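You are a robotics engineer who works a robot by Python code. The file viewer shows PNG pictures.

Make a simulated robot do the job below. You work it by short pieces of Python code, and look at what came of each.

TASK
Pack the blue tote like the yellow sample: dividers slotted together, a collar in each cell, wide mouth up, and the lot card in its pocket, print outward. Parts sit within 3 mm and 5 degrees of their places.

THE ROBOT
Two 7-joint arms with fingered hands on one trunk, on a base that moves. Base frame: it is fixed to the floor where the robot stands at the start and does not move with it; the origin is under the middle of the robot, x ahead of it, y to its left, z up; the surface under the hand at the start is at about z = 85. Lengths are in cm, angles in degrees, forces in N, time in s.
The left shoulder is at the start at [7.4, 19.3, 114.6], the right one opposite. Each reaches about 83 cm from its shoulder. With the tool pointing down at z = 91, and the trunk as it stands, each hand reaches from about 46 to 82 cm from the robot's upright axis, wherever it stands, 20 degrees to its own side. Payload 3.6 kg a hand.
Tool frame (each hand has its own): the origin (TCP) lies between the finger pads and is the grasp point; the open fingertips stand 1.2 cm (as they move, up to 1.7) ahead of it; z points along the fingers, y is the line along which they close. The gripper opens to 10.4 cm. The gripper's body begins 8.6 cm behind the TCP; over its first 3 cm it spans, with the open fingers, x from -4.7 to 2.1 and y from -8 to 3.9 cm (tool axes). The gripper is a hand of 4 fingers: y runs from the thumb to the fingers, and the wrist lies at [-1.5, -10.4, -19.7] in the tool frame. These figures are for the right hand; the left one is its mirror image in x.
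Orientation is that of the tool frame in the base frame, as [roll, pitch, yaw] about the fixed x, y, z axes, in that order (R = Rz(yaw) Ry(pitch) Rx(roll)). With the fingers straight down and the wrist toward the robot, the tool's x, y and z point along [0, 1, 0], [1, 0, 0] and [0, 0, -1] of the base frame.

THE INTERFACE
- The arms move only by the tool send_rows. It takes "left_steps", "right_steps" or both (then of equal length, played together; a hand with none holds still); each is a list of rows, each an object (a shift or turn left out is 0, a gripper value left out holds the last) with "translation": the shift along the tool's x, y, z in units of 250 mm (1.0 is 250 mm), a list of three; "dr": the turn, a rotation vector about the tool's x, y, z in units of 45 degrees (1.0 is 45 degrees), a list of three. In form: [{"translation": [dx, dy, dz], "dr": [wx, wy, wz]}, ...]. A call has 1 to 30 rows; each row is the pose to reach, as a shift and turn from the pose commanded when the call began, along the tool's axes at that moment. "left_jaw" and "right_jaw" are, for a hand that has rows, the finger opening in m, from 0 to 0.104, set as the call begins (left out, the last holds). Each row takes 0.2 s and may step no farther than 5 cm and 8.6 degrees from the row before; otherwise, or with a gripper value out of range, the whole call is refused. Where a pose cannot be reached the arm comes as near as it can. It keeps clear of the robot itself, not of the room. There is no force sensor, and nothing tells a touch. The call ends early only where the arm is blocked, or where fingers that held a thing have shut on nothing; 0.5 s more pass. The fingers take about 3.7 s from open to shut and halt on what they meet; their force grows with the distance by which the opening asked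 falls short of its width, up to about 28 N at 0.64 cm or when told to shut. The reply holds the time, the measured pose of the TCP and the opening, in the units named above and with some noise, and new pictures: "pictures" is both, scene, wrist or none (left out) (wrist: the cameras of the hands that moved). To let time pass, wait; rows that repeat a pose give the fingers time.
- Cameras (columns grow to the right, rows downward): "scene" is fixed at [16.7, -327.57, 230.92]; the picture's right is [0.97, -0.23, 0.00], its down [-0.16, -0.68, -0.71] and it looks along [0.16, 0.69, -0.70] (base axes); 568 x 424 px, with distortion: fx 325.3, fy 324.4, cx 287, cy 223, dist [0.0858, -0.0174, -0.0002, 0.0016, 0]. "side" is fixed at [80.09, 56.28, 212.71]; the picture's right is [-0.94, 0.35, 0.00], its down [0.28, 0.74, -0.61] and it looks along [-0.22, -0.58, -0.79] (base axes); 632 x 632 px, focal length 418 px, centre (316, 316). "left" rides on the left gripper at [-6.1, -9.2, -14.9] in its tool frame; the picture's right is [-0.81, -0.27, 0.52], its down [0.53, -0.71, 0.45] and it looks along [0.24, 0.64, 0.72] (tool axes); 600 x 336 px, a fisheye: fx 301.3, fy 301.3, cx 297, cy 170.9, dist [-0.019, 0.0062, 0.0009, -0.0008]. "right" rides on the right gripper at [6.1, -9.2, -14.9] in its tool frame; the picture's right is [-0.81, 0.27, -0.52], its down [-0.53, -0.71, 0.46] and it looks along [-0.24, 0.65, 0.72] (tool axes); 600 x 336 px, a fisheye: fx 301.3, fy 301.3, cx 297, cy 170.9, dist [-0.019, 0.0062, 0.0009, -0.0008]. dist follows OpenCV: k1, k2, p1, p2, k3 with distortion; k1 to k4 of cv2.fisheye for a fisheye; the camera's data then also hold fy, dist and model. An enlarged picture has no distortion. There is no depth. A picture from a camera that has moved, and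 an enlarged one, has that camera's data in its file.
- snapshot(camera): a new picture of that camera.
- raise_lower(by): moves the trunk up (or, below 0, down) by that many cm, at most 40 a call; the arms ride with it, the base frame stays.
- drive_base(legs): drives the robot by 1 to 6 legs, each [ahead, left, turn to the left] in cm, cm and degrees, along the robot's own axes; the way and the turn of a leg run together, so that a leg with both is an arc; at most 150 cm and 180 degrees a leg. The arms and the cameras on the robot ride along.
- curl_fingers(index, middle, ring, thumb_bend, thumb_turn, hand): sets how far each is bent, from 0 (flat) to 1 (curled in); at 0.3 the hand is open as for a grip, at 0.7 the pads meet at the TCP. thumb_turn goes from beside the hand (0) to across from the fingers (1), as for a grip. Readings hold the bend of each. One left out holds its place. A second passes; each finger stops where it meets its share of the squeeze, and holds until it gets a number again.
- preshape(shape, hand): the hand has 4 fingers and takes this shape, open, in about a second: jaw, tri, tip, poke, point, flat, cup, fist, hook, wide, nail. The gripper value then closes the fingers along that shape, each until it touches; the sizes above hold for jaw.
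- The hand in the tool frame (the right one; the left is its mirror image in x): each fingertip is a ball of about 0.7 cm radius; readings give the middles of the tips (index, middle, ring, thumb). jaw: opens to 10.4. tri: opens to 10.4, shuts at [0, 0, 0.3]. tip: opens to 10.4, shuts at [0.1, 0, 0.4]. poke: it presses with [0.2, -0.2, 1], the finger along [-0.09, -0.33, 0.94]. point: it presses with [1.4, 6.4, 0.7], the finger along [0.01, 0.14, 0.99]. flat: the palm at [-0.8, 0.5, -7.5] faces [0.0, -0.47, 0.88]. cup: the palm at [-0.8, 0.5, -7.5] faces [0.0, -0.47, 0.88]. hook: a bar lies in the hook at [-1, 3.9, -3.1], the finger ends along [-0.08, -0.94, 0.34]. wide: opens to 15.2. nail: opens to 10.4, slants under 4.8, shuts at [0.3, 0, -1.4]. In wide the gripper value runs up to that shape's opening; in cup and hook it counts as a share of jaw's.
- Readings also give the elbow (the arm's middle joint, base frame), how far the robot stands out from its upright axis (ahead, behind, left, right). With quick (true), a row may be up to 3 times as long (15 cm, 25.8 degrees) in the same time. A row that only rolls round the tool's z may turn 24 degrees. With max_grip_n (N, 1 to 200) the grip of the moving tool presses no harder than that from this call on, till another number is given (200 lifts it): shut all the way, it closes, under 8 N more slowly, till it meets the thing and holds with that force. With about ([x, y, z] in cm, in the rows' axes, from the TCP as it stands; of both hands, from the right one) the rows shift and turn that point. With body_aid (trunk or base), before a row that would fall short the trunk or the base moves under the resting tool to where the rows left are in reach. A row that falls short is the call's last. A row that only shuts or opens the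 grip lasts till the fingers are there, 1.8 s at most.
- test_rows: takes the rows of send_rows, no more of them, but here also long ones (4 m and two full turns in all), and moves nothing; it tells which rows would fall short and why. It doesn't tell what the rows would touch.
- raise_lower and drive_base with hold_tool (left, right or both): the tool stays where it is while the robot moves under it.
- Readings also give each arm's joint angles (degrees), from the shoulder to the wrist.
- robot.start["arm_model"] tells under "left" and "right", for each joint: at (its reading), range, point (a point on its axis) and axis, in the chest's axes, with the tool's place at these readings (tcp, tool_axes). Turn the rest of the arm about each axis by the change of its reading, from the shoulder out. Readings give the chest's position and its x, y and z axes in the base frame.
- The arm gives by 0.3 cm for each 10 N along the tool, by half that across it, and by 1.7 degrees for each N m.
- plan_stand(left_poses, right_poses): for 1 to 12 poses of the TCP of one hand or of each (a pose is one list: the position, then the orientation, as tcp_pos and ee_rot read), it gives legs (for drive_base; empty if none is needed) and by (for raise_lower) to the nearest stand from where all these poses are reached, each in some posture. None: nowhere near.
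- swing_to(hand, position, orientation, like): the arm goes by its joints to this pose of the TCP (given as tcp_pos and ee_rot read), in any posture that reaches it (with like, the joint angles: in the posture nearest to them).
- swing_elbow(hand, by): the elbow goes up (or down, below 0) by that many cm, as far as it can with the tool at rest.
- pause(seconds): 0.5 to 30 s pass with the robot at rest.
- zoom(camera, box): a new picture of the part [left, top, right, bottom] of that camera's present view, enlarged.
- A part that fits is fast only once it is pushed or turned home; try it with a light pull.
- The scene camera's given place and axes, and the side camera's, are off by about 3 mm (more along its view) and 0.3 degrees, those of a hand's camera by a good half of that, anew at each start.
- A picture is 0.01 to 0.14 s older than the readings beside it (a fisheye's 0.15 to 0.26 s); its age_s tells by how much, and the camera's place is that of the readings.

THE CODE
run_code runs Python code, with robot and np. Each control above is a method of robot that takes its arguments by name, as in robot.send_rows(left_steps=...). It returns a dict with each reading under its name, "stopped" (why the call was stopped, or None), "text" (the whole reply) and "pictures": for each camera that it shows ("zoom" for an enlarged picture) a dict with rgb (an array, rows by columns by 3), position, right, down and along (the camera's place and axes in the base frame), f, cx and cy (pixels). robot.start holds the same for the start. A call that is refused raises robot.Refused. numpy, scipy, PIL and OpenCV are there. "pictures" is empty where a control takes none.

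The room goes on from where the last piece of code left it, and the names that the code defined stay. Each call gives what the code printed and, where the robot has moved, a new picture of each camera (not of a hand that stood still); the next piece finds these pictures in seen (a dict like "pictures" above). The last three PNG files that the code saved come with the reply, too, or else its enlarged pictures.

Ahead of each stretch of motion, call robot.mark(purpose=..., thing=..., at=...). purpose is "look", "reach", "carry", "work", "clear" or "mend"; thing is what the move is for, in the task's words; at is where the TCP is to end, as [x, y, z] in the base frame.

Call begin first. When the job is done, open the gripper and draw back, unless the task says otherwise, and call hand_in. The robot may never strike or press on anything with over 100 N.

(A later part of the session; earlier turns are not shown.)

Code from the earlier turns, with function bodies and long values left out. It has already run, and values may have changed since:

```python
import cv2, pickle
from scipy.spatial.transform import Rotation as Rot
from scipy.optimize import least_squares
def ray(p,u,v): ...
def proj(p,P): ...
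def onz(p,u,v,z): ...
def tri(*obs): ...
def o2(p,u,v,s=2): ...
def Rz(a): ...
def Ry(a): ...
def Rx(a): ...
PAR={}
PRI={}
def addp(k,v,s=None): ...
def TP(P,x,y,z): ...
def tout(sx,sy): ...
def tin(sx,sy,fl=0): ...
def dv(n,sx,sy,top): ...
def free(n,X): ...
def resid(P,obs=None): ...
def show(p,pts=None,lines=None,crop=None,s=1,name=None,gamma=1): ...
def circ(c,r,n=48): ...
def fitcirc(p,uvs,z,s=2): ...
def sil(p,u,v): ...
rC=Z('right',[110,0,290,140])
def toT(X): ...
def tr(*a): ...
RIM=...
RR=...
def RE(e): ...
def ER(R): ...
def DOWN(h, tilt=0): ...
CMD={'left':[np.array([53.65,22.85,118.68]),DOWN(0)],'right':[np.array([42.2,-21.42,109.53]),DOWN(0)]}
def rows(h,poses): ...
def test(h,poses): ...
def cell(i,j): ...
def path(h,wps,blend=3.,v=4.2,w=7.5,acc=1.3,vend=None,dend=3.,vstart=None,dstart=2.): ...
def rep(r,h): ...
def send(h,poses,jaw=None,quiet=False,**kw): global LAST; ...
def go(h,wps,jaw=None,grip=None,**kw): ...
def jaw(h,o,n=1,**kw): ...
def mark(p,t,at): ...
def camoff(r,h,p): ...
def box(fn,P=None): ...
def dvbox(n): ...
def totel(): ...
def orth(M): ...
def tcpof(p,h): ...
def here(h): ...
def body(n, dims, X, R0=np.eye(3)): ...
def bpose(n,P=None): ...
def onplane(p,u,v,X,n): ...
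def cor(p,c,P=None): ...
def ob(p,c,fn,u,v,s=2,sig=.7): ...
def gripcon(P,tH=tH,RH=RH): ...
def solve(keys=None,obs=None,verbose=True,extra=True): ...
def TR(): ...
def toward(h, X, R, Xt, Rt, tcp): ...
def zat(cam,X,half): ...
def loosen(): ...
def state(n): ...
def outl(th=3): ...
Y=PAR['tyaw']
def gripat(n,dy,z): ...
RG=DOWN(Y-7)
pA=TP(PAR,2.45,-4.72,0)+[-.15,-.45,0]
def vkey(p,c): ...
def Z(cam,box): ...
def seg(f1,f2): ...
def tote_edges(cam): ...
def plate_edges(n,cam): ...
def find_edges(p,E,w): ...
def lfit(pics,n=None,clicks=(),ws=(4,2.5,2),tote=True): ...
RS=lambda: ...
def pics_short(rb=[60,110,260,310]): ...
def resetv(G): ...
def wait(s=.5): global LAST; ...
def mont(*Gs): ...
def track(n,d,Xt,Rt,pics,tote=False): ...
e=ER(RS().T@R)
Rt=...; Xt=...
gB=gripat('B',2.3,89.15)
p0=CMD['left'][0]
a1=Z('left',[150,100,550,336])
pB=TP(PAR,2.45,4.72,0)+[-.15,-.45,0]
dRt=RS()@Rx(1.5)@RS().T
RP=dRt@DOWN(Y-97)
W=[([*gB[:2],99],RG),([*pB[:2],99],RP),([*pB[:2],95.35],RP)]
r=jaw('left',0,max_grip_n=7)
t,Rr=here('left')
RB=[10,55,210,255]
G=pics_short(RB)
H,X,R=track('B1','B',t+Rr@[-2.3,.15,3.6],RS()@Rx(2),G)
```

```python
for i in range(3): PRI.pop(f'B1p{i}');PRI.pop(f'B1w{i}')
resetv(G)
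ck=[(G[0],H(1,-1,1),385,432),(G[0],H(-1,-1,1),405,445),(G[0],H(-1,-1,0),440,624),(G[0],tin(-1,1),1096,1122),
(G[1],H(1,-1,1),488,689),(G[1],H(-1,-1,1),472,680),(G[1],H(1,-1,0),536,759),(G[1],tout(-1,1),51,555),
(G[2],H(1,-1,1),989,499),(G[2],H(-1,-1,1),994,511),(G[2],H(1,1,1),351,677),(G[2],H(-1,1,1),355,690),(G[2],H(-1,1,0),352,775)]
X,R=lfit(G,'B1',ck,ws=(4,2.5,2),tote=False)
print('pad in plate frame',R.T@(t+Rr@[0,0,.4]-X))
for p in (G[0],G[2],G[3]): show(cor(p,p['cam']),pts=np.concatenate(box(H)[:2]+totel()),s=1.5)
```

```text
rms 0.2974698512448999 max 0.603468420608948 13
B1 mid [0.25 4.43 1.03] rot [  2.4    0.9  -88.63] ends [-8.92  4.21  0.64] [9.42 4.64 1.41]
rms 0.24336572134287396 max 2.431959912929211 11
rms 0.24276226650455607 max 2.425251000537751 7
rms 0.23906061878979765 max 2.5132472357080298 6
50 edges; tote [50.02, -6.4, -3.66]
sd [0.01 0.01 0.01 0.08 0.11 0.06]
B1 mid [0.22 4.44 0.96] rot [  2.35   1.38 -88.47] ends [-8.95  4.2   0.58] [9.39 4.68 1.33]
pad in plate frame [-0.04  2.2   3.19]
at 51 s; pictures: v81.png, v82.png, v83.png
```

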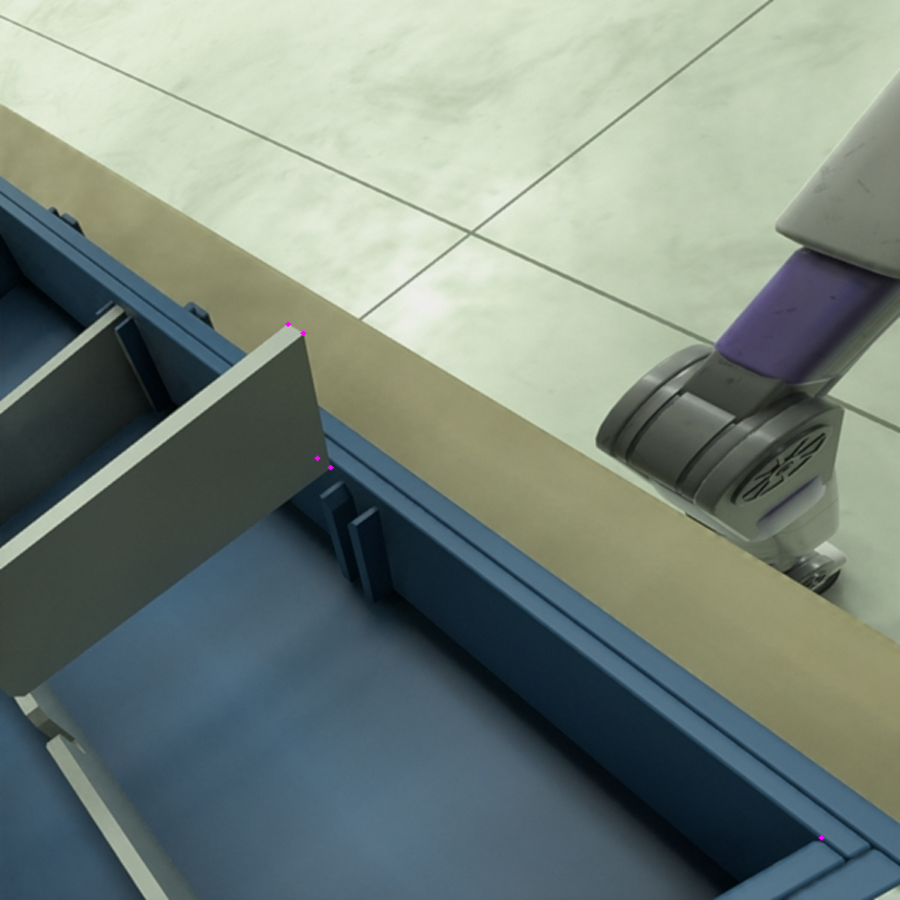

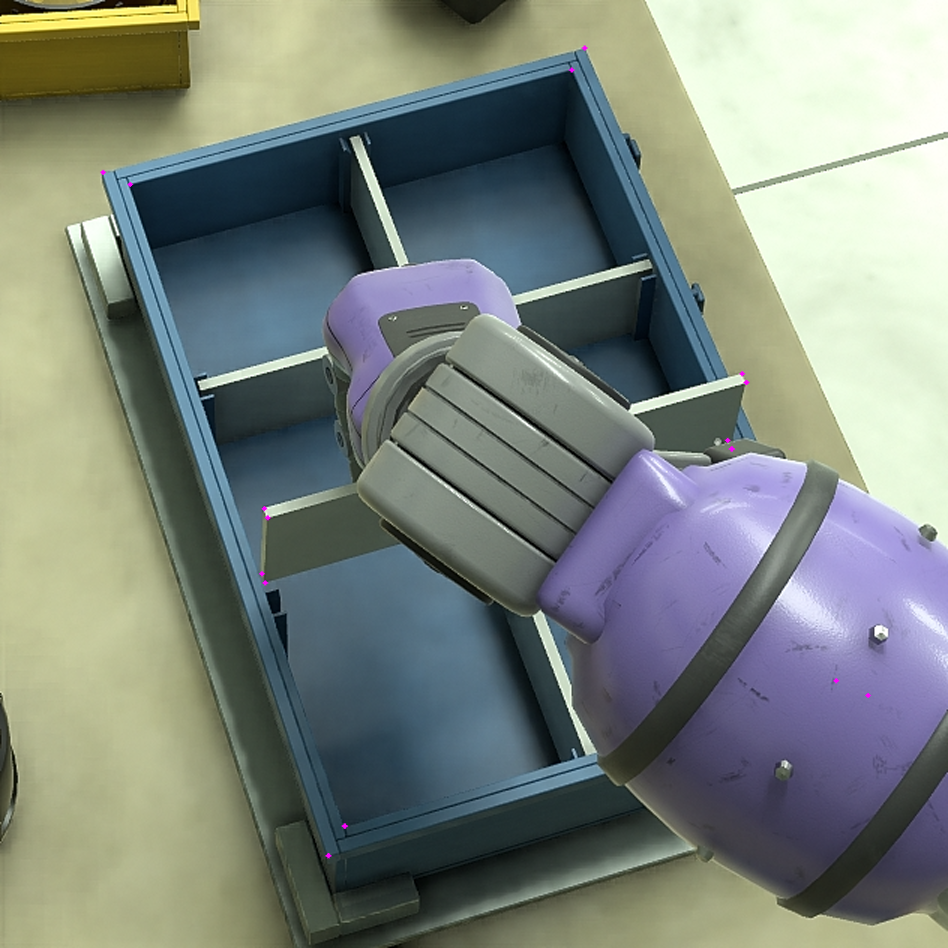

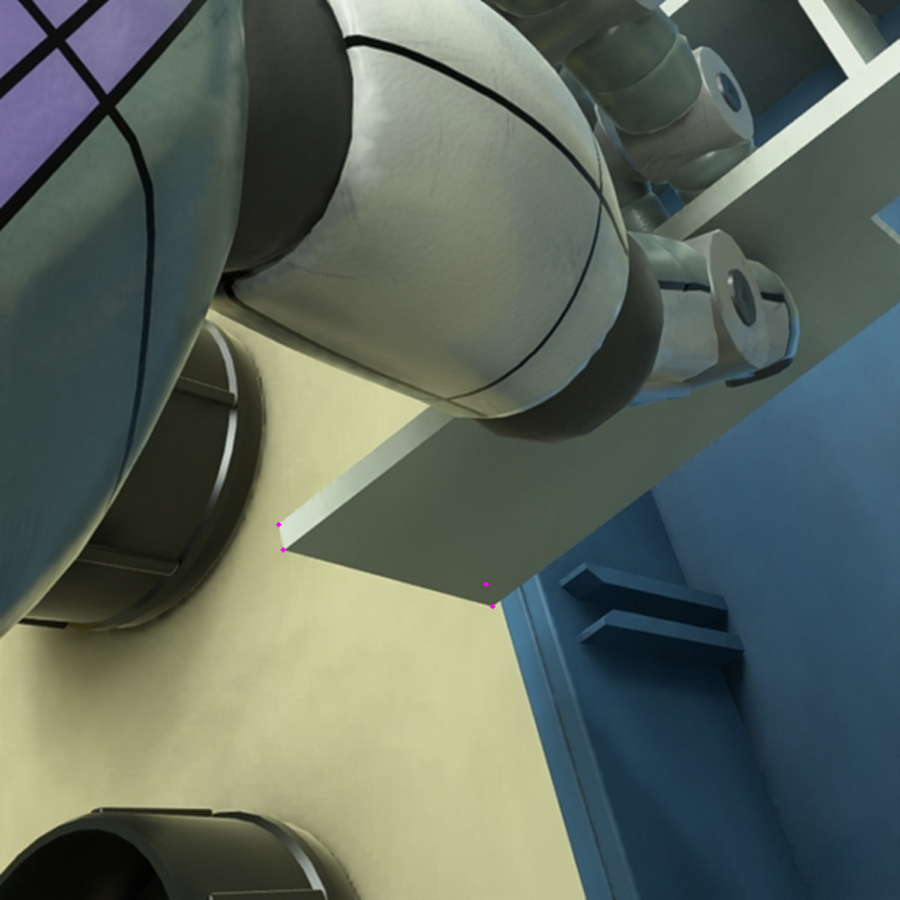

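```python
mark('work','second short divider',[*pB[:2],89.5])
def step(n,tg,Xe=None,**kw):
    global t,Rr,G,H,X,R
    W=[toward('left',X,R,TP(PAR,*a),RS()@Rx(b),t) for a,b in tg]
    go('left',W,**kw)
    t,Rr=here('left');G=pics_short(RB);Xt=TP(PAR,*(Xe or tg[-1][0]));Rt=RS()@Rx(tg[-1][1])
    H,X,R=track(n,'B',Xt,Rt,G)
    return np.linalg.norm(X-Xt)<.3 and np.abs(ER(Rt.T@R)).max()<1.8
ok=step('B2',[((.17,4.72,-.03),2.35)],v=.6,w=2,acc=.35)
for p in (G[0],G[2],G[3]): show(cor(p,p['cam']),pts=np.concatenate(box(H)[:2]+totel()),s=1.5)
```

```text
left t 52.1 stop None tcp [52.31, -1.88, 94.67] [178.9, -1.5, -12.1] cmd [52.58 -1.98 94.36] [178.82  -1.69 -12.17] open 0.0 
  tips [[-0.6, 0.77, 0.4], [1.14, 0.75, 0.36], [2.7, 0.33, 0.01], [-0.01, -0.71, 0.33]] q [102.6, 22.8, -63.6, 81.3, 98.6, -79.8, -49.0] chest [5.72, -0.01, 115.58]
{"left joints allow a turn about the tool's z of": [110.0, -220.0]}
by camera [52.48 -1.8  94.74] [178.79  -1.44 -12.  ] cmd [52.58 -1.98 94.36] [178.82  -1.69 -12.17]
rms 0.5850168007183697 max 2.536077877889418 10
rms 0.1659600421484007 max 1.0750446389195918 10
rms 0.16596356554764635 max 1.233437147195272 5
24 edges; tote [50.02, -6.4, -3.66]
rms 0.615678838125849 max 9.301708017826243 13
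rms 0.36064868304694775 max 3.559620653978327 11
rms 0.3582658703091034 max 3.284682859709642 8
rms 0.24208803296456166 max 2.489313934012236 10
48 edges; tote [50.02, -6.4, -3.66]
sd [0.01 0.01 0.01 0.08 0.12 0.06]
B2 mid [ 0.08  4.69 -0.01] rot [  2.85  -0.23 -88.67] ends [-9.08  4.48 -0.46] [9.25 4.9  0.45]
at 52 s; pictures: scene, left, side, v84.png, v85.png, v86.png
```

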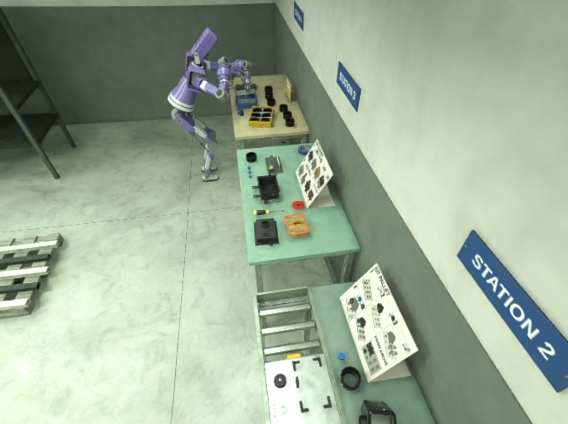

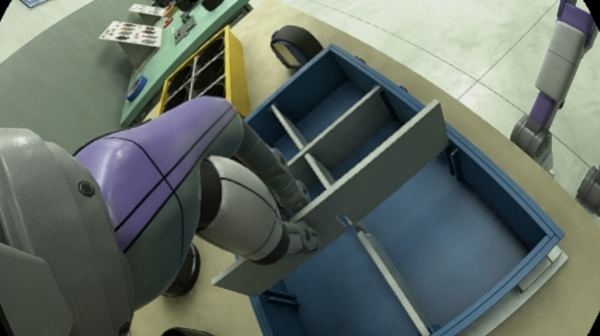

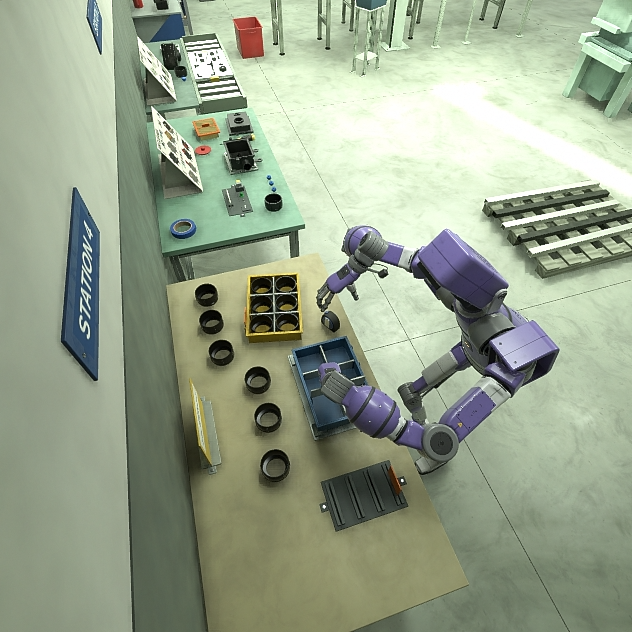

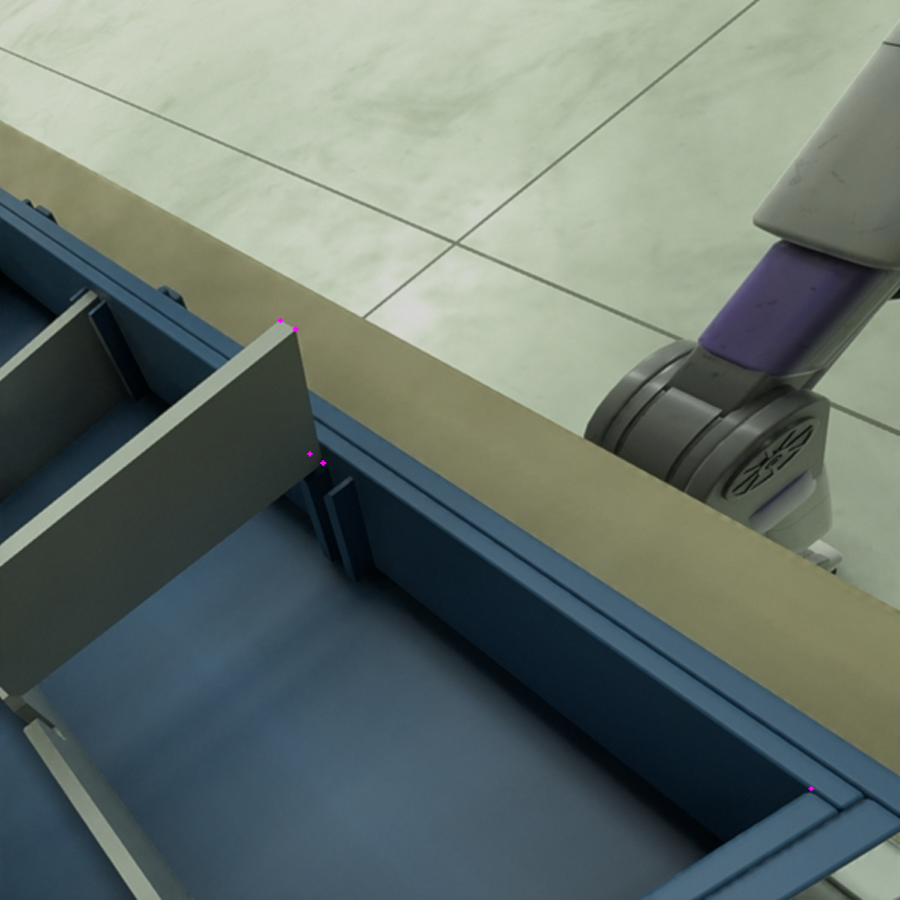

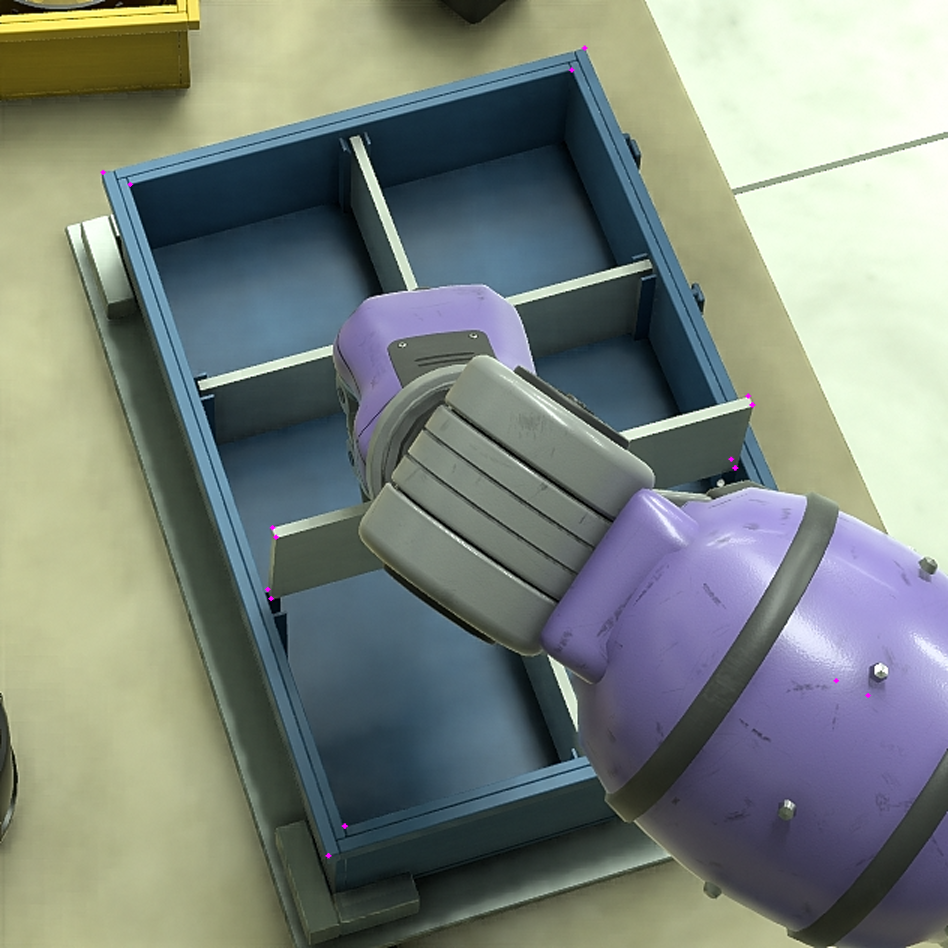

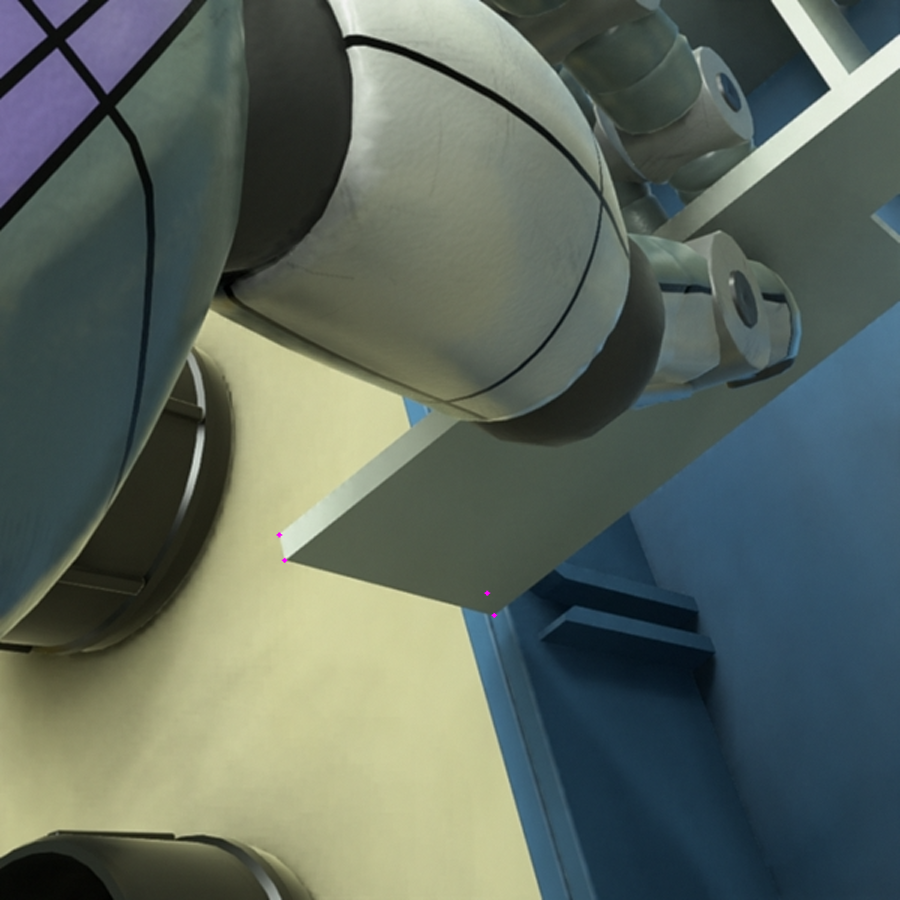

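```python
R=Rz(-.3)@R
ok=step('B3',[((-.16,4.72,-.1),2.5),((-.14,4.72,-1.2),.5)],v=.45,w=1.5,acc=.35,blend=.1)
if ok:
    ok=step('B4',[((-.02,4.72,-2.0),0),((-.02,4.72,-5.3),0)],Xe=(0,4.72,-5.05),v=.9,w=3,acc=.6,vend=.4,dend=.7,blend=.3)
for p in (G[0],G[1],G[3]): show(cor(p,p['cam']),pts=np.concatenate(box(H)[:2]+totel()),s=2)
```

```text
left t 53.7 stop None tcp [52.49, -1.74, 93.21] [178.8, 0.6, -13.3] cmd [52.51 -2.   93.08] [178.65   0.66 -13.2 ] open 0.0 
  tips [[-0.6, 0.77, 0.4], [1.14, 0.75, 0.36], [2.7, 0.33, 0.01], [-0.01, -0.71, 0.33]] q [101.8, 21.3, -64.0, 77.7, 99.4, -81.1, -51.7] chest [5.72, -0.02, 115.58]
{"left joints allow a turn about the tool's z of": [70.0, -230.0]}
by camera [52.55 -1.8  93.28] [178.91   0.54 -13.29] cmd [52.51 -2.   93.08] [178.65   0.66 -13.2 ]
rms 0.5732068168398999 max 2.5201896052441195 10
rms 0.167302927675989 max 1.116695787083725 10
rms 0.16049204397677644 max 0.9660599382963221 6
24 edges; tote [50.02, -6.4, -3.66]
rms 0.6019373752179477 max 7.276525673739276 12
rms 0.36701415928094805 max 6.052754236992792 10
rms 0.28800901809080437 max 4.523389775443994 9
rms 0.1990602934225751 max 3.2224767452883616 8
49 edges; tote [50.02, -6.4, -3.66]
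sd [0.01 0.01 0.01 0.08 0.11 0.06]
B3 mid [ 0.05  4.73 -1.34] rot [  0.72   0.25 -90.12] ends [-9.13  4.75 -1.45] [ 9.23  4.71 -1.22]
left t 55.5 stop None tcp [52.54, -1.81, 89.36] [178.4, 1.4, -13.3] cmd [52.49 -1.98 89.09] [178.29   1.33 -13.09] open 0.0 
  tips [[-0.6, 0.77, 0.4], [1.14, 0.75, 0.36], [2.7, 0.33, 0.01], [-0.01, -0.71, 0.33]] q [98.2, 20.6, -64.5, 75.1, 98.0, -79.3, -55.2] chest [5.72, -0.02, 115.58]
{"left joints allow a turn about the tool's z of": [70.0, -230.0]}
by camera [52.71 -1.75 89.42] [178.33   1.45 -13.48] cmd [52.49 -1.98 89.09] [178.29   1.33 -13.09]
rms 0.5557408793983368 max 2.8993942645690463 10
rms 0.16755448654827787 max 0.9104227648849823 10
rms 0.1640315219464447 max 0.9026389973727591 4
24 edges; tote [50.02, -6.4, -3.66]
rms 0.3906705166335364 max 8.882349000824966 11
rms 0.3262107453067818 max 6.927756128860875 9
rms 0.2729520111424588 max 4.715492459680257 9
rms 0.2023410950688634 max 2.5892817411444438 10
40 edges; tote [50.02, -6.4, -3.66]
sd [0.01 0.01 0.01 0.1  0.13 0.09]
B4 mid [ 0.07  4.71 -5.01] rot [ -0.29  -0.15 -90.07] ends [-9.11  4.72 -4.97] [ 9.25  4.69 -5.06]
at 56 s; pictures: scene, left, side, v87.png, v88.png, v89.png
```

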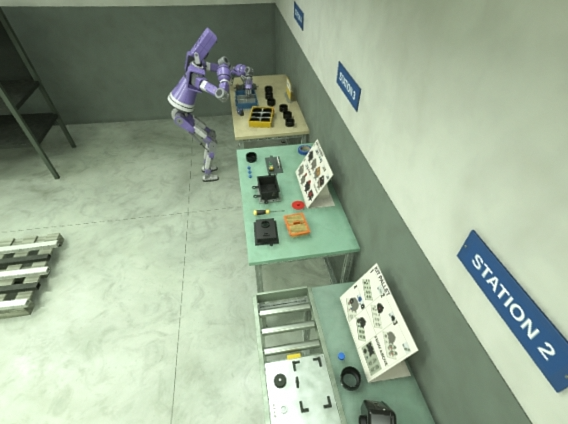

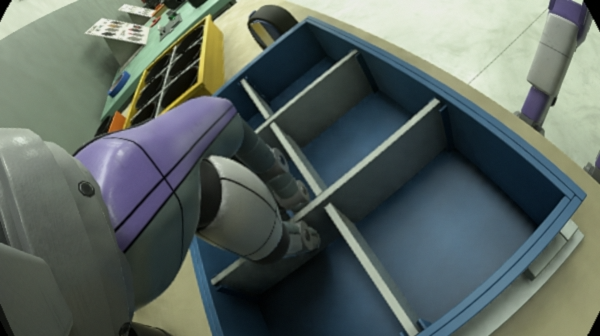

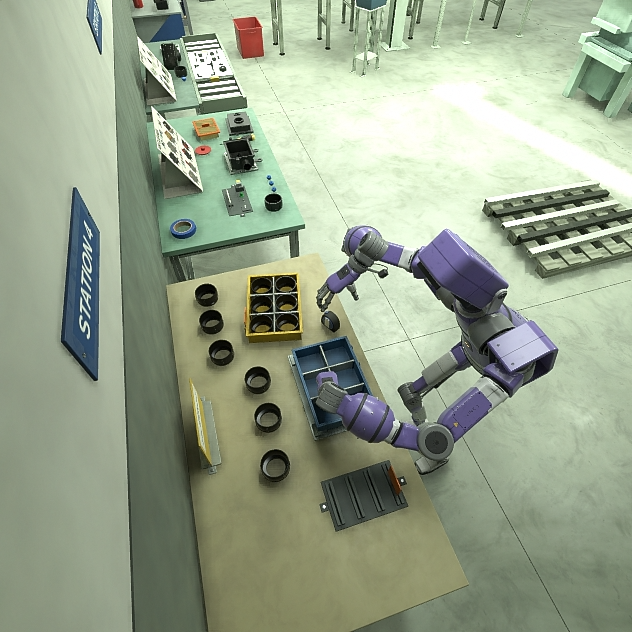

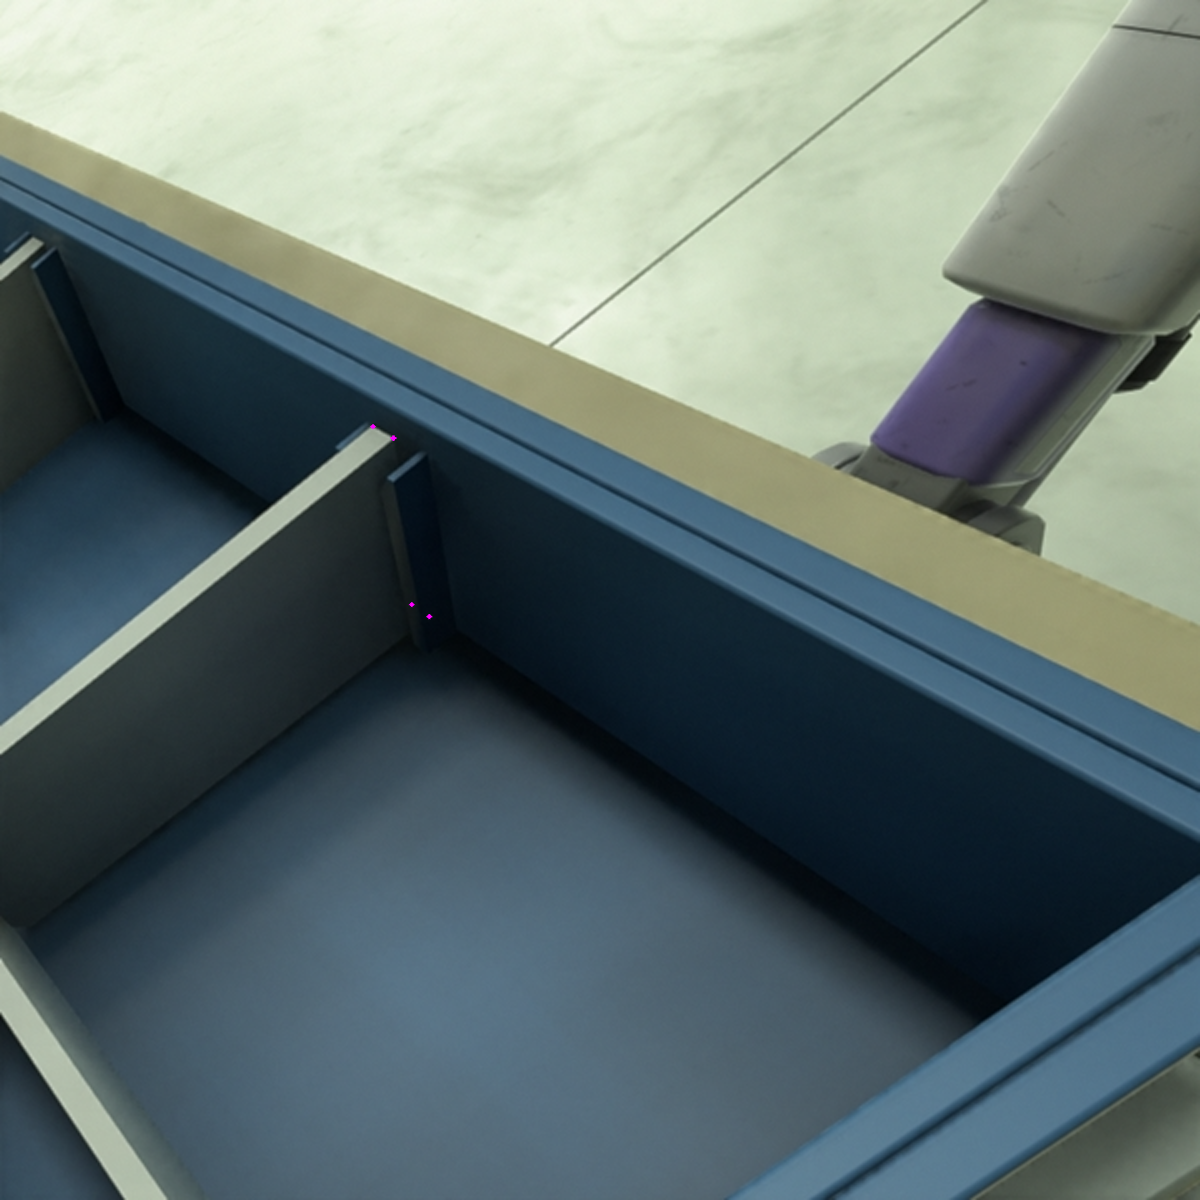

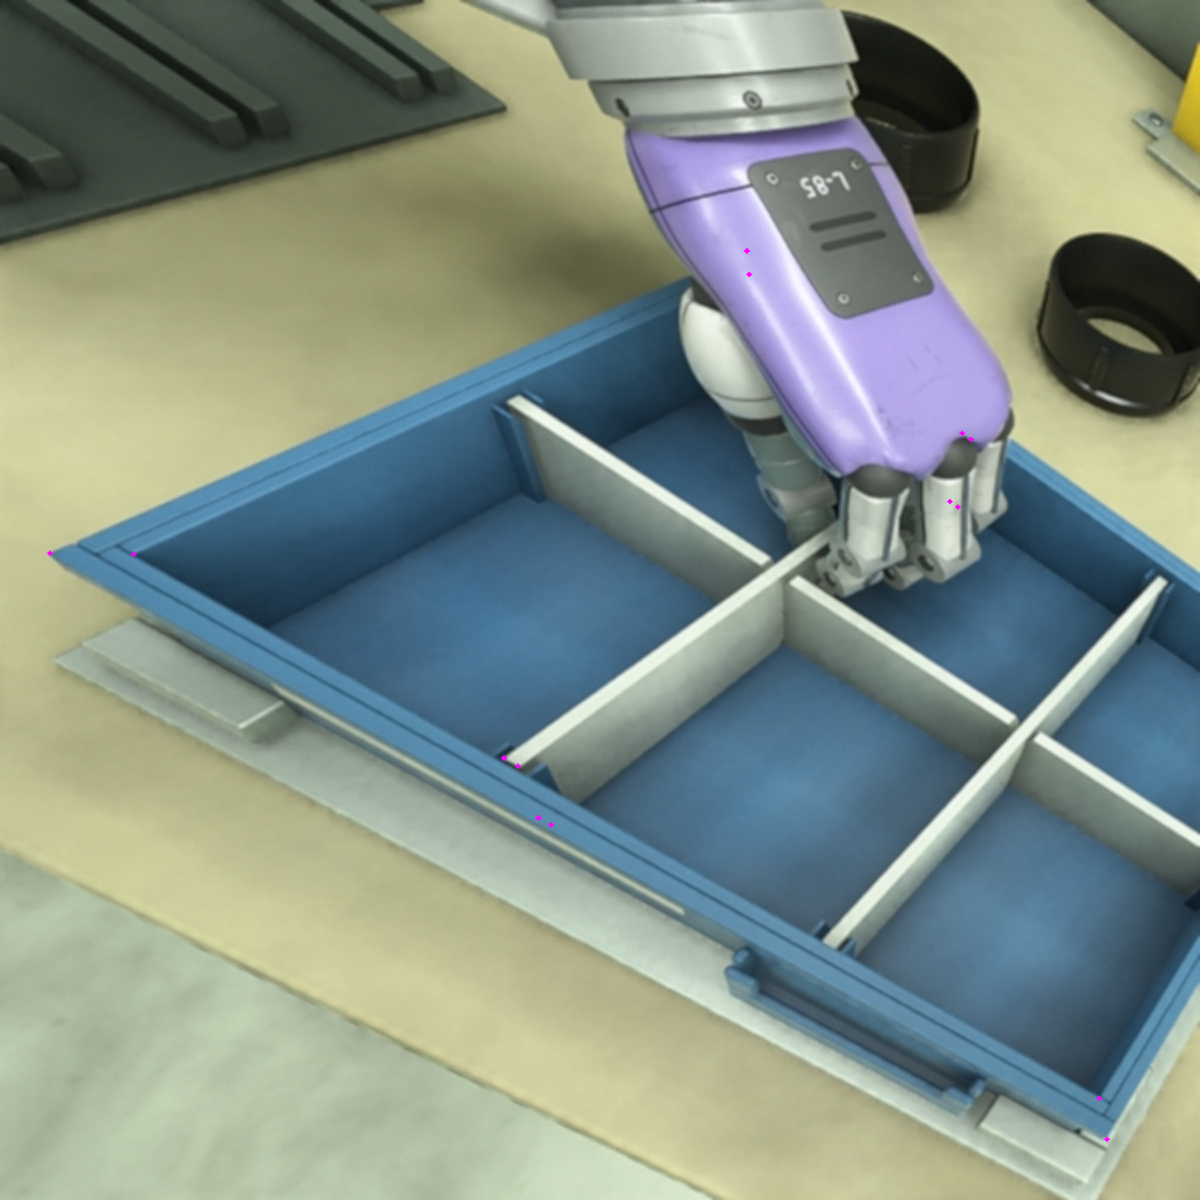

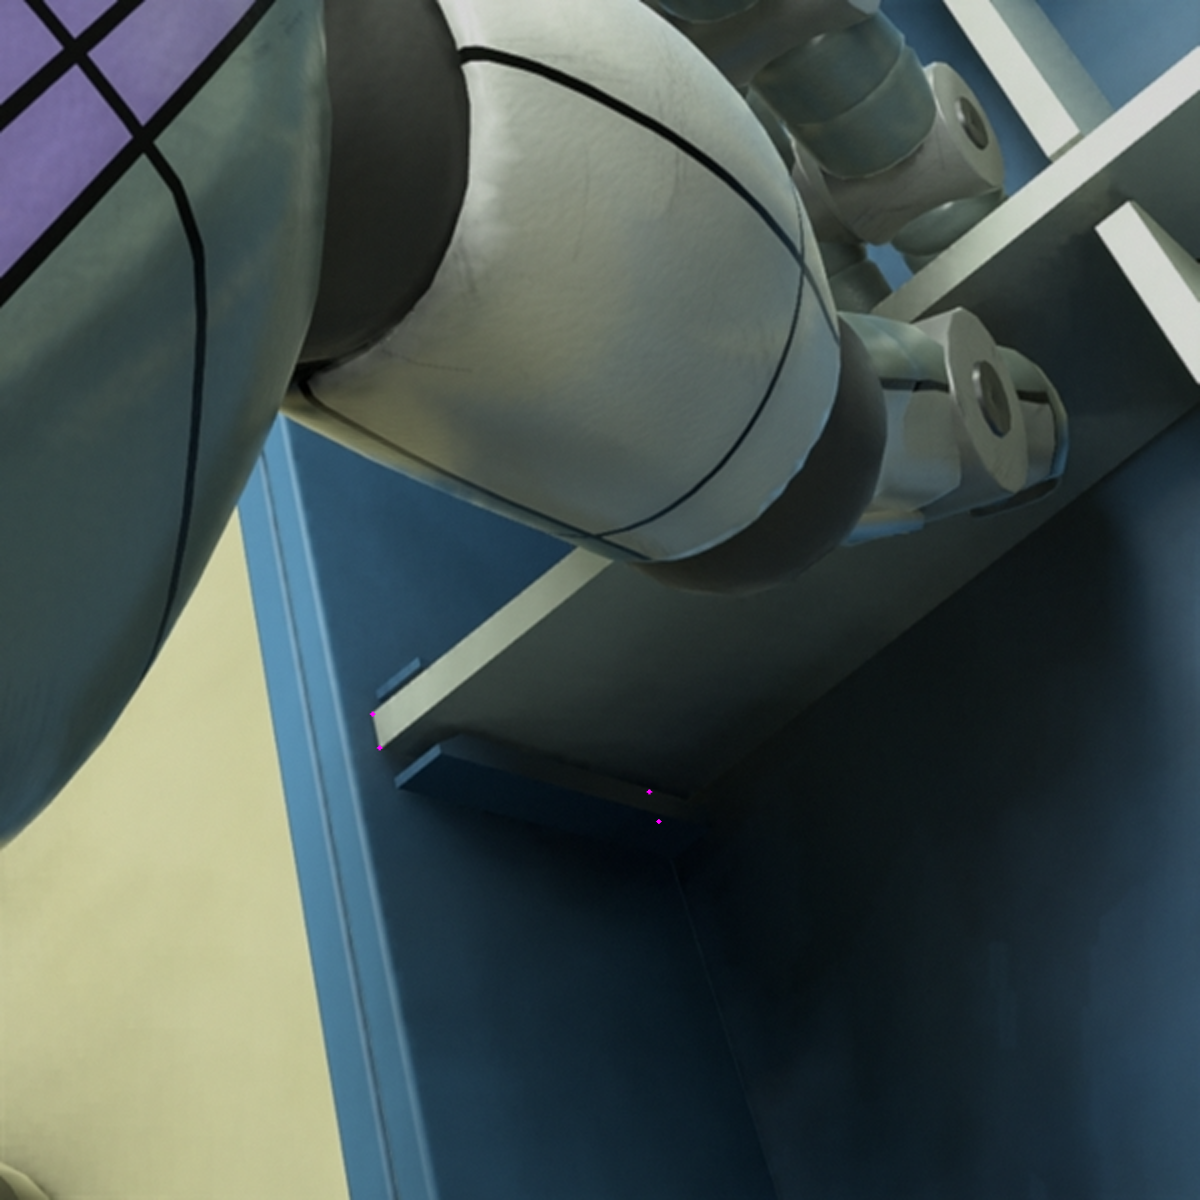

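```python
for i in range(3):
    def f(x):
        o=[]
        for p,c,pts,s in((RIM[i][0],'side',RIM[i][1],2),(rC,'right',RR[i],1.5)):
            q=cor(p,c);Q=np.array([onz(q,u/s,v/s,x[2]) for u,v in pts]);o.append(np.linalg.norm(Q[:,:2]-x[:2],axis=1)-x[3])
        return np.concatenate(o)
    r=least_squares(f,[75,13-15*i,90,4.1]);print(r.x,r.fun.std())
COL=np.array([fitcirc(cor(p,'side'),pts,89.8)[0][:2] for p,pts in RIM]);print(COL)
def tst(h,W,sh=(0,0)):
    r=robot.test_rows(**{h+'_steps':rows(h,[(np.array(p,float)-[*sh,0],R) for p,R in W])});s=r['text'].split('\n')[0];return s
def cyc(c,hc,ce,he): return [([*c,97],DOWN(hc)),([*c,89.3],DOWN(hc)),([*c,98.5],DOWN(hc)),([*ce,98.5],DOWN(he)),([*ce,90],DOWN(he)),([*ce,96],DOWN(he))]
for sh in((10,-27),(11,-24)):
    print(sh)
    for he in(Y-45,Y+45):
        print(' L',he,tst('left',[(CMD['left'][0]+[0,0,8],CMD['left'][1])]+cyc(COL[0],5,cell(-1,1),he)+cyc(COL[1],-5,cell(1,1),he)+cyc(COL[2],-20,cell(1,0),he),sh))
AM=robot.start['arm_model']
def fk(h,q):
    m=AM[h];Rm=np.eye(3);tt=np.zeros(3);pts=[]
    for a,p,d in zip(m['axis'],m['point'],np.radians(np.array(q)-m['at'])):
        pts.append(Rm@p+tt);Ri=cv2.Rodrigues(np.array(a)/np.linalg.norm(a)*d)[0];tt=tt+Rm@(np.array(p)-Ri@p);Rm=Rm@Ri
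    return Rm@m['tcp']+tt,Rm@np.array(m['tool_axes']).T,np.array(pts)
CA=np.array(LAST['chest axes']).T;CP=np.array(LAST['chest position'])
def ik(h,p,R,q0,sh=(0,0)):
    pc=CA.T@(np.array(p)-[*sh,0]-CP);Rc=CA.T@R;rg=np.array(AM[h]['range']);mid=rg.mean(1);hw=(rg[:,1]-rg[:,0])/2
    def f(q):
        a,b,pts=fk(h,q);return np.r_[(a-pc)*5,Rot.from_matrix(b@Rc.T).as_rotvec(degrees=True)*3,((q-mid)/hw)**5*.7,(q-q0)*.004]
    r=least_squares(f,np.clip(q0,rg[:,0]+.1,rg[:,1]-.1),bounds=(rg[:,0],rg[:,1]));return r.x,np.linalg.norm(r.fun[:6])/5,(CA@fk(h,r.x)[2][3]+CP)
np.set_printoptions(precision=1)
for he in(Y+45,Y-45):
  q=np.array(LAST['right_joint angles'])
  for p,R in cyc(COL[3],10,cell(-1,0),he)+cyc(COL[4],0,cell(-1,-1),he)+cyc(COL[5],-10,cell(1,-1),he):
    q,e,el=ik('right',p,R,q,(10,-27));print(np.array(p),q,round(e,2),el)
np.set_printoptions(precision=2)
```

```text
[76.48 13.16 89.77  4.17] 0.10320668909809172
[74.   -2.2  89.79  4.18] 0.03797577395223888
[ 73.32 -16.43  89.82   4.18] 0.060526523006692666
[[ 76.49  13.15]
 [ 74.    -2.19]
 [ 73.33 -16.46]
 [ 82.34 -31.85]
 [ 82.68 -46.69]
 [ 81.57 -60.7 ]]
(10, -27)
 L -48.677009402067505 every row is in reach
 L 41.322990597932495 left hand would fall short: row 5, 6, 7 (row 5: joint 4 at its end (1 is at the shoulder); short by 3.5 cm and 4.0 degrees; another posture of the arm reaches the last pose; with body_aid the robot looks for a place from which the rows are in reach)
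(11, -24)
 L -48.677009402067505 every row is in reach
 L 41.322990597932495 left hand would fall short: row 5, 6, 7, 8 (row 5: joint 4 at its end (1 is at the shoulder); short by 5.7 cm and 6.0 degrees; another posture of the arm reaches the last pose; with body_aid the robot looks for a place from which the rows are in reach)
[ 82.3 -31.8  97. ] [ 118.6   14.5  -82.5   54.6 -114.6   63.4 -146.4] 0.0 [ 38.4 -24.3 114.4]
[ 82.3 -31.8  89.3] [ 117.    14.   -96.8   53.4 -110.    51.3 -141.4] 0.0 [ 38.4 -24.  112.7]
[ 82.3 -31.8  98.5] [ 126.1   14.4  -95.7   54.2 -102.9   58.7 -144.8] 0.0 [ 38.2 -24.2 117.7]
[45.3 -6.1 98.5] [ 131.5   -3.6  -91.3  111.7 -116.5   75.1  -99.8] 0.0 [ 37.8 -14.4 120.8]
[45.3 -6.1 90. ] [ 121.9   -4.8 -100.5  111.3 -129.5   72.3  -95.6] 0.0 [ 38.3 -13.8 115.2]
[45.3 -6.1 96. ] [ 128.7   -4.   -94.   112.1 -120.3   74.3  -98.3] 0.0 [ 38.  -14.2 119.2]
[ 82.7 -46.7  97. ] [ 124.7   30.8  -95.6   60.3 -105.2   57.8 -144.7] 0.0 [ 35.7 -32.7 116.7]
[ 82.7 -46.7  89.3] [ 118.7   30.  -100.1   59.1 -107.8   49.3 -141.1] 0.0 [ 35.9 -32.4 113.6]
[ 82.7 -46.7  98.5] [ 126.9   30.5  -96.9   59.9 -103.1   58.5 -145.3] 0.0 [ 35.6 -32.6 117.7]
[ 44.7 -15.5  98.5] [ 130.9   13.3  -90.8  130.  -117.2   76.4  -98.8] 0.0 [ 37.9 -23.6 120.5]
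[ 44.7 -15.5  90. ] [ 122.4   11.8 -102.4  129.6 -133.3   73.5  -94. ] 0.0 [ 38.6 -22.9 115.4]
[ 44.7 -15.5  96. ] [ 129.    12.8  -94.6  130.4 -121.8   75.1  -96.9] 0.0 [ 38.2 -23.4 119.4]
[ 81.6 -60.7  97. ] [ 124.5   42.2  -95.1   57.6 -103.8   57.2 -149.6] 0.0 [ 32.5 -38.1 116.4]
[ 81.6 -60.7  89.3] [ 118.1   41.4  -99.2   56.4 -105.    48.1 -146.4] 0.0 [ 32.7 -37.8 113.4]
[ 81.6 -60.7  98.5] [ 126.8   42.   -96.7   57.2 -102.    58.1 -150.2] 0.0 [ 32.4 -38.  117.3]
[ 54.1 -16.1  98.5] [ 128.4   17.9  -91.6  114.8 -114.4   67.8 -117.5] 0.0 [ 37.7 -26.1 119.1]
[ 54.1 -16.1  90. ] [ 120.2   17.2  -99.7  114.5 -127.7   63.  -112.8] 0.0 [ 38.1 -25.7 114.3]
[ 54.1 -16.1  96. ] [ 126.3   17.8  -94.3  115.2 -118.2   66.1 -115.9] 0.0 [ 37.9 -26.  117.9]
[ 82.3 -31.8  97. ] [ 118.6   14.5  -82.5   54.6 -114.6   63.4 -146.4] 0.0 [ 38.4 -24.3 114.4]
[ 82.3 -31.8  89.3] [ 117.    14.   -96.8   53.4 -110.    51.3 -141.4] 0.0 [ 38.4 -24.  112.7]
[ 82.3 -31.8  98.5] [ 126.1   14.4  -95.7   54.2 -102.9   58.7 -144.8] 0.0 [ 38.2 -24.2 117.7]
[45.3 -6.1 98.5] [133.4 -23.  -91.4  85.9 -93.  115.  -26.5] 3.46 [ 34.3  -4.4 121. ]
[45.3 -6.1 90. ] [ 117.3  -23.   -96.4   86.1 -107.1  115.   -25.2] 3.67 [ 35.   -4.4 113.1]
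[45.3 -6.1 96. ] [128.7 -23.  -92.8  86.5 -96.8 115.  -25.6] 3.57 [ 34.7  -4.4 118.7]
[ 82.7 -46.7  97. ] [ 125.2   30.7  -96.7   60.3 -104.4   57.3 -144.6] 0.0 [ 35.7 -32.7 116.9]
[ 82.7 -46.7  89.3] [ 118.9   29.9 -100.4   59.1 -107.6   49.1 -141. ] 0.0 [ 35.9 -32.4 113.6]
[ 82.7 -46.7  98.5] [ 126.9   30.5  -97.    59.9 -103.    58.4 -145.3] 0.0 [ 35.6 -32.6 117.8]
[ 44.7 -15.5  98.5] [ 149.9  -16.  -101.8  101.9  -76.9  100.7  -20.6] 0.0 [ 33.   -7.9 128.7]
[ 44.7 -15.5  90. ] [ 135.6  -18.6 -108.2  101.6  -88.6  100.5  -14.7] 0.0 [ 35.3  -6.7 121.5]
[ 44.7 -15.5  96. ] [ 145.8  -16.9 -103.5  102.3  -80.2  100.5  -18.4] 0.0 [ 33.9  -7.5 126.7]
[ 81.6 -60.7  97. ] [ 127.5   41.9 -101.4   57.6  -99.9   54.9 -149. ] 0.0 [ 32.4 -38.  117.4]
[ 81.6 -60.7  89.3] [ 118.9   41.3 -100.9   56.4 -104.    47.5 -146.1] 0.0 [ 32.8 -37.7 113.7]
[ 81.6 -60.7  98.5] [ 127.    41.9  -97.2   57.2 -101.7   57.9 -150.1] 0.0 [ 32.4 -38.  117.4]
[ 54.1 -16.1  98.5] [ 145.9  -12.4 -107.2   89.   -84.8   99.2  -36.7] 0.0 [ 34.7  -9.9 127. ]
[ 54.1 -16.1  90. ] [ 133.4  -13.9 -111.3   88.6  -95.    97.8  -31.6] 0.0 [ 36.5  -9.1 120.6]
[ 54.1 -16.1  96. ] [ 142.4  -12.9 -108.3   89.4  -87.7   98.7  -34.8] 0.0 [ 35.3  -9.6 125.2]
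at 56 s; pictures: scene, side
```

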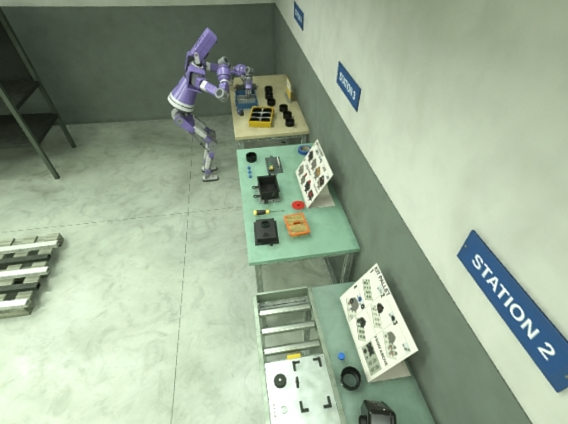

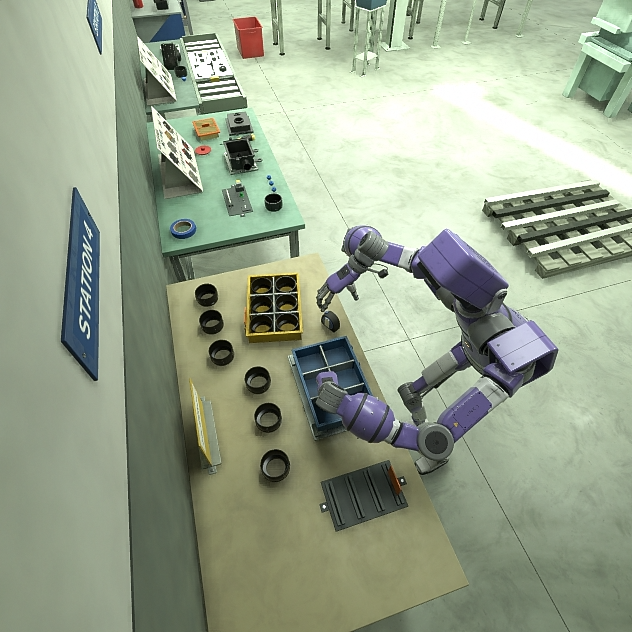

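```python
RB_=[[(645,1190),(795,1167)],[(627,691),(752,624)],[(464,285),(598,273)],[(677,1051),(802,966)],[(587,661),(450,655)],[(462,340),(589,291)]]
RIBA=[]
for i in range(6):
    q=cor(RIM[i][0],'side');a=[]
    for u,v in RB_[i]:
        d=onz(q,u/2,v/2,89.0)[:2]-COL[i];a.append(np.degrees(np.arctan2(d[1],d[0])));print(i,np.linalg.norm(d).round(2),round(a[-1]%60,1),end=' | ')
    RIBA.append(np.degrees(np.angle(np.exp(6j*np.radians(a)).sum()))/6);print(RIBA[-1])
print(tst('right',cyc(COL[3],10,COL[4],0)[:3]+cyc(COL[4],0,COL[4],0)[:3]+cyc(COL[5],-10,cell(-1,-1),Y+45),(10,-27)))
```

```text
0 4.19 47.1 | 0 4.21 48.5 | -12.196474202419116
1 4.17 9.0 | 1 4.21 10.9 | 9.92491860490011
2 4.21 42.7 | 2 4.16 45.8 | -15.753837800548352
3 4.1 21.6 | 3 4.3 24.7 | 23.157498029766685
4 4.01 35.2 | 4 4.2 32.4 | -26.200173762927154
5 4.11 5.3 | 5 4.07 9.6 | 7.419826557126687
every row is in reach
at 56 s; pictures: scene, side
```

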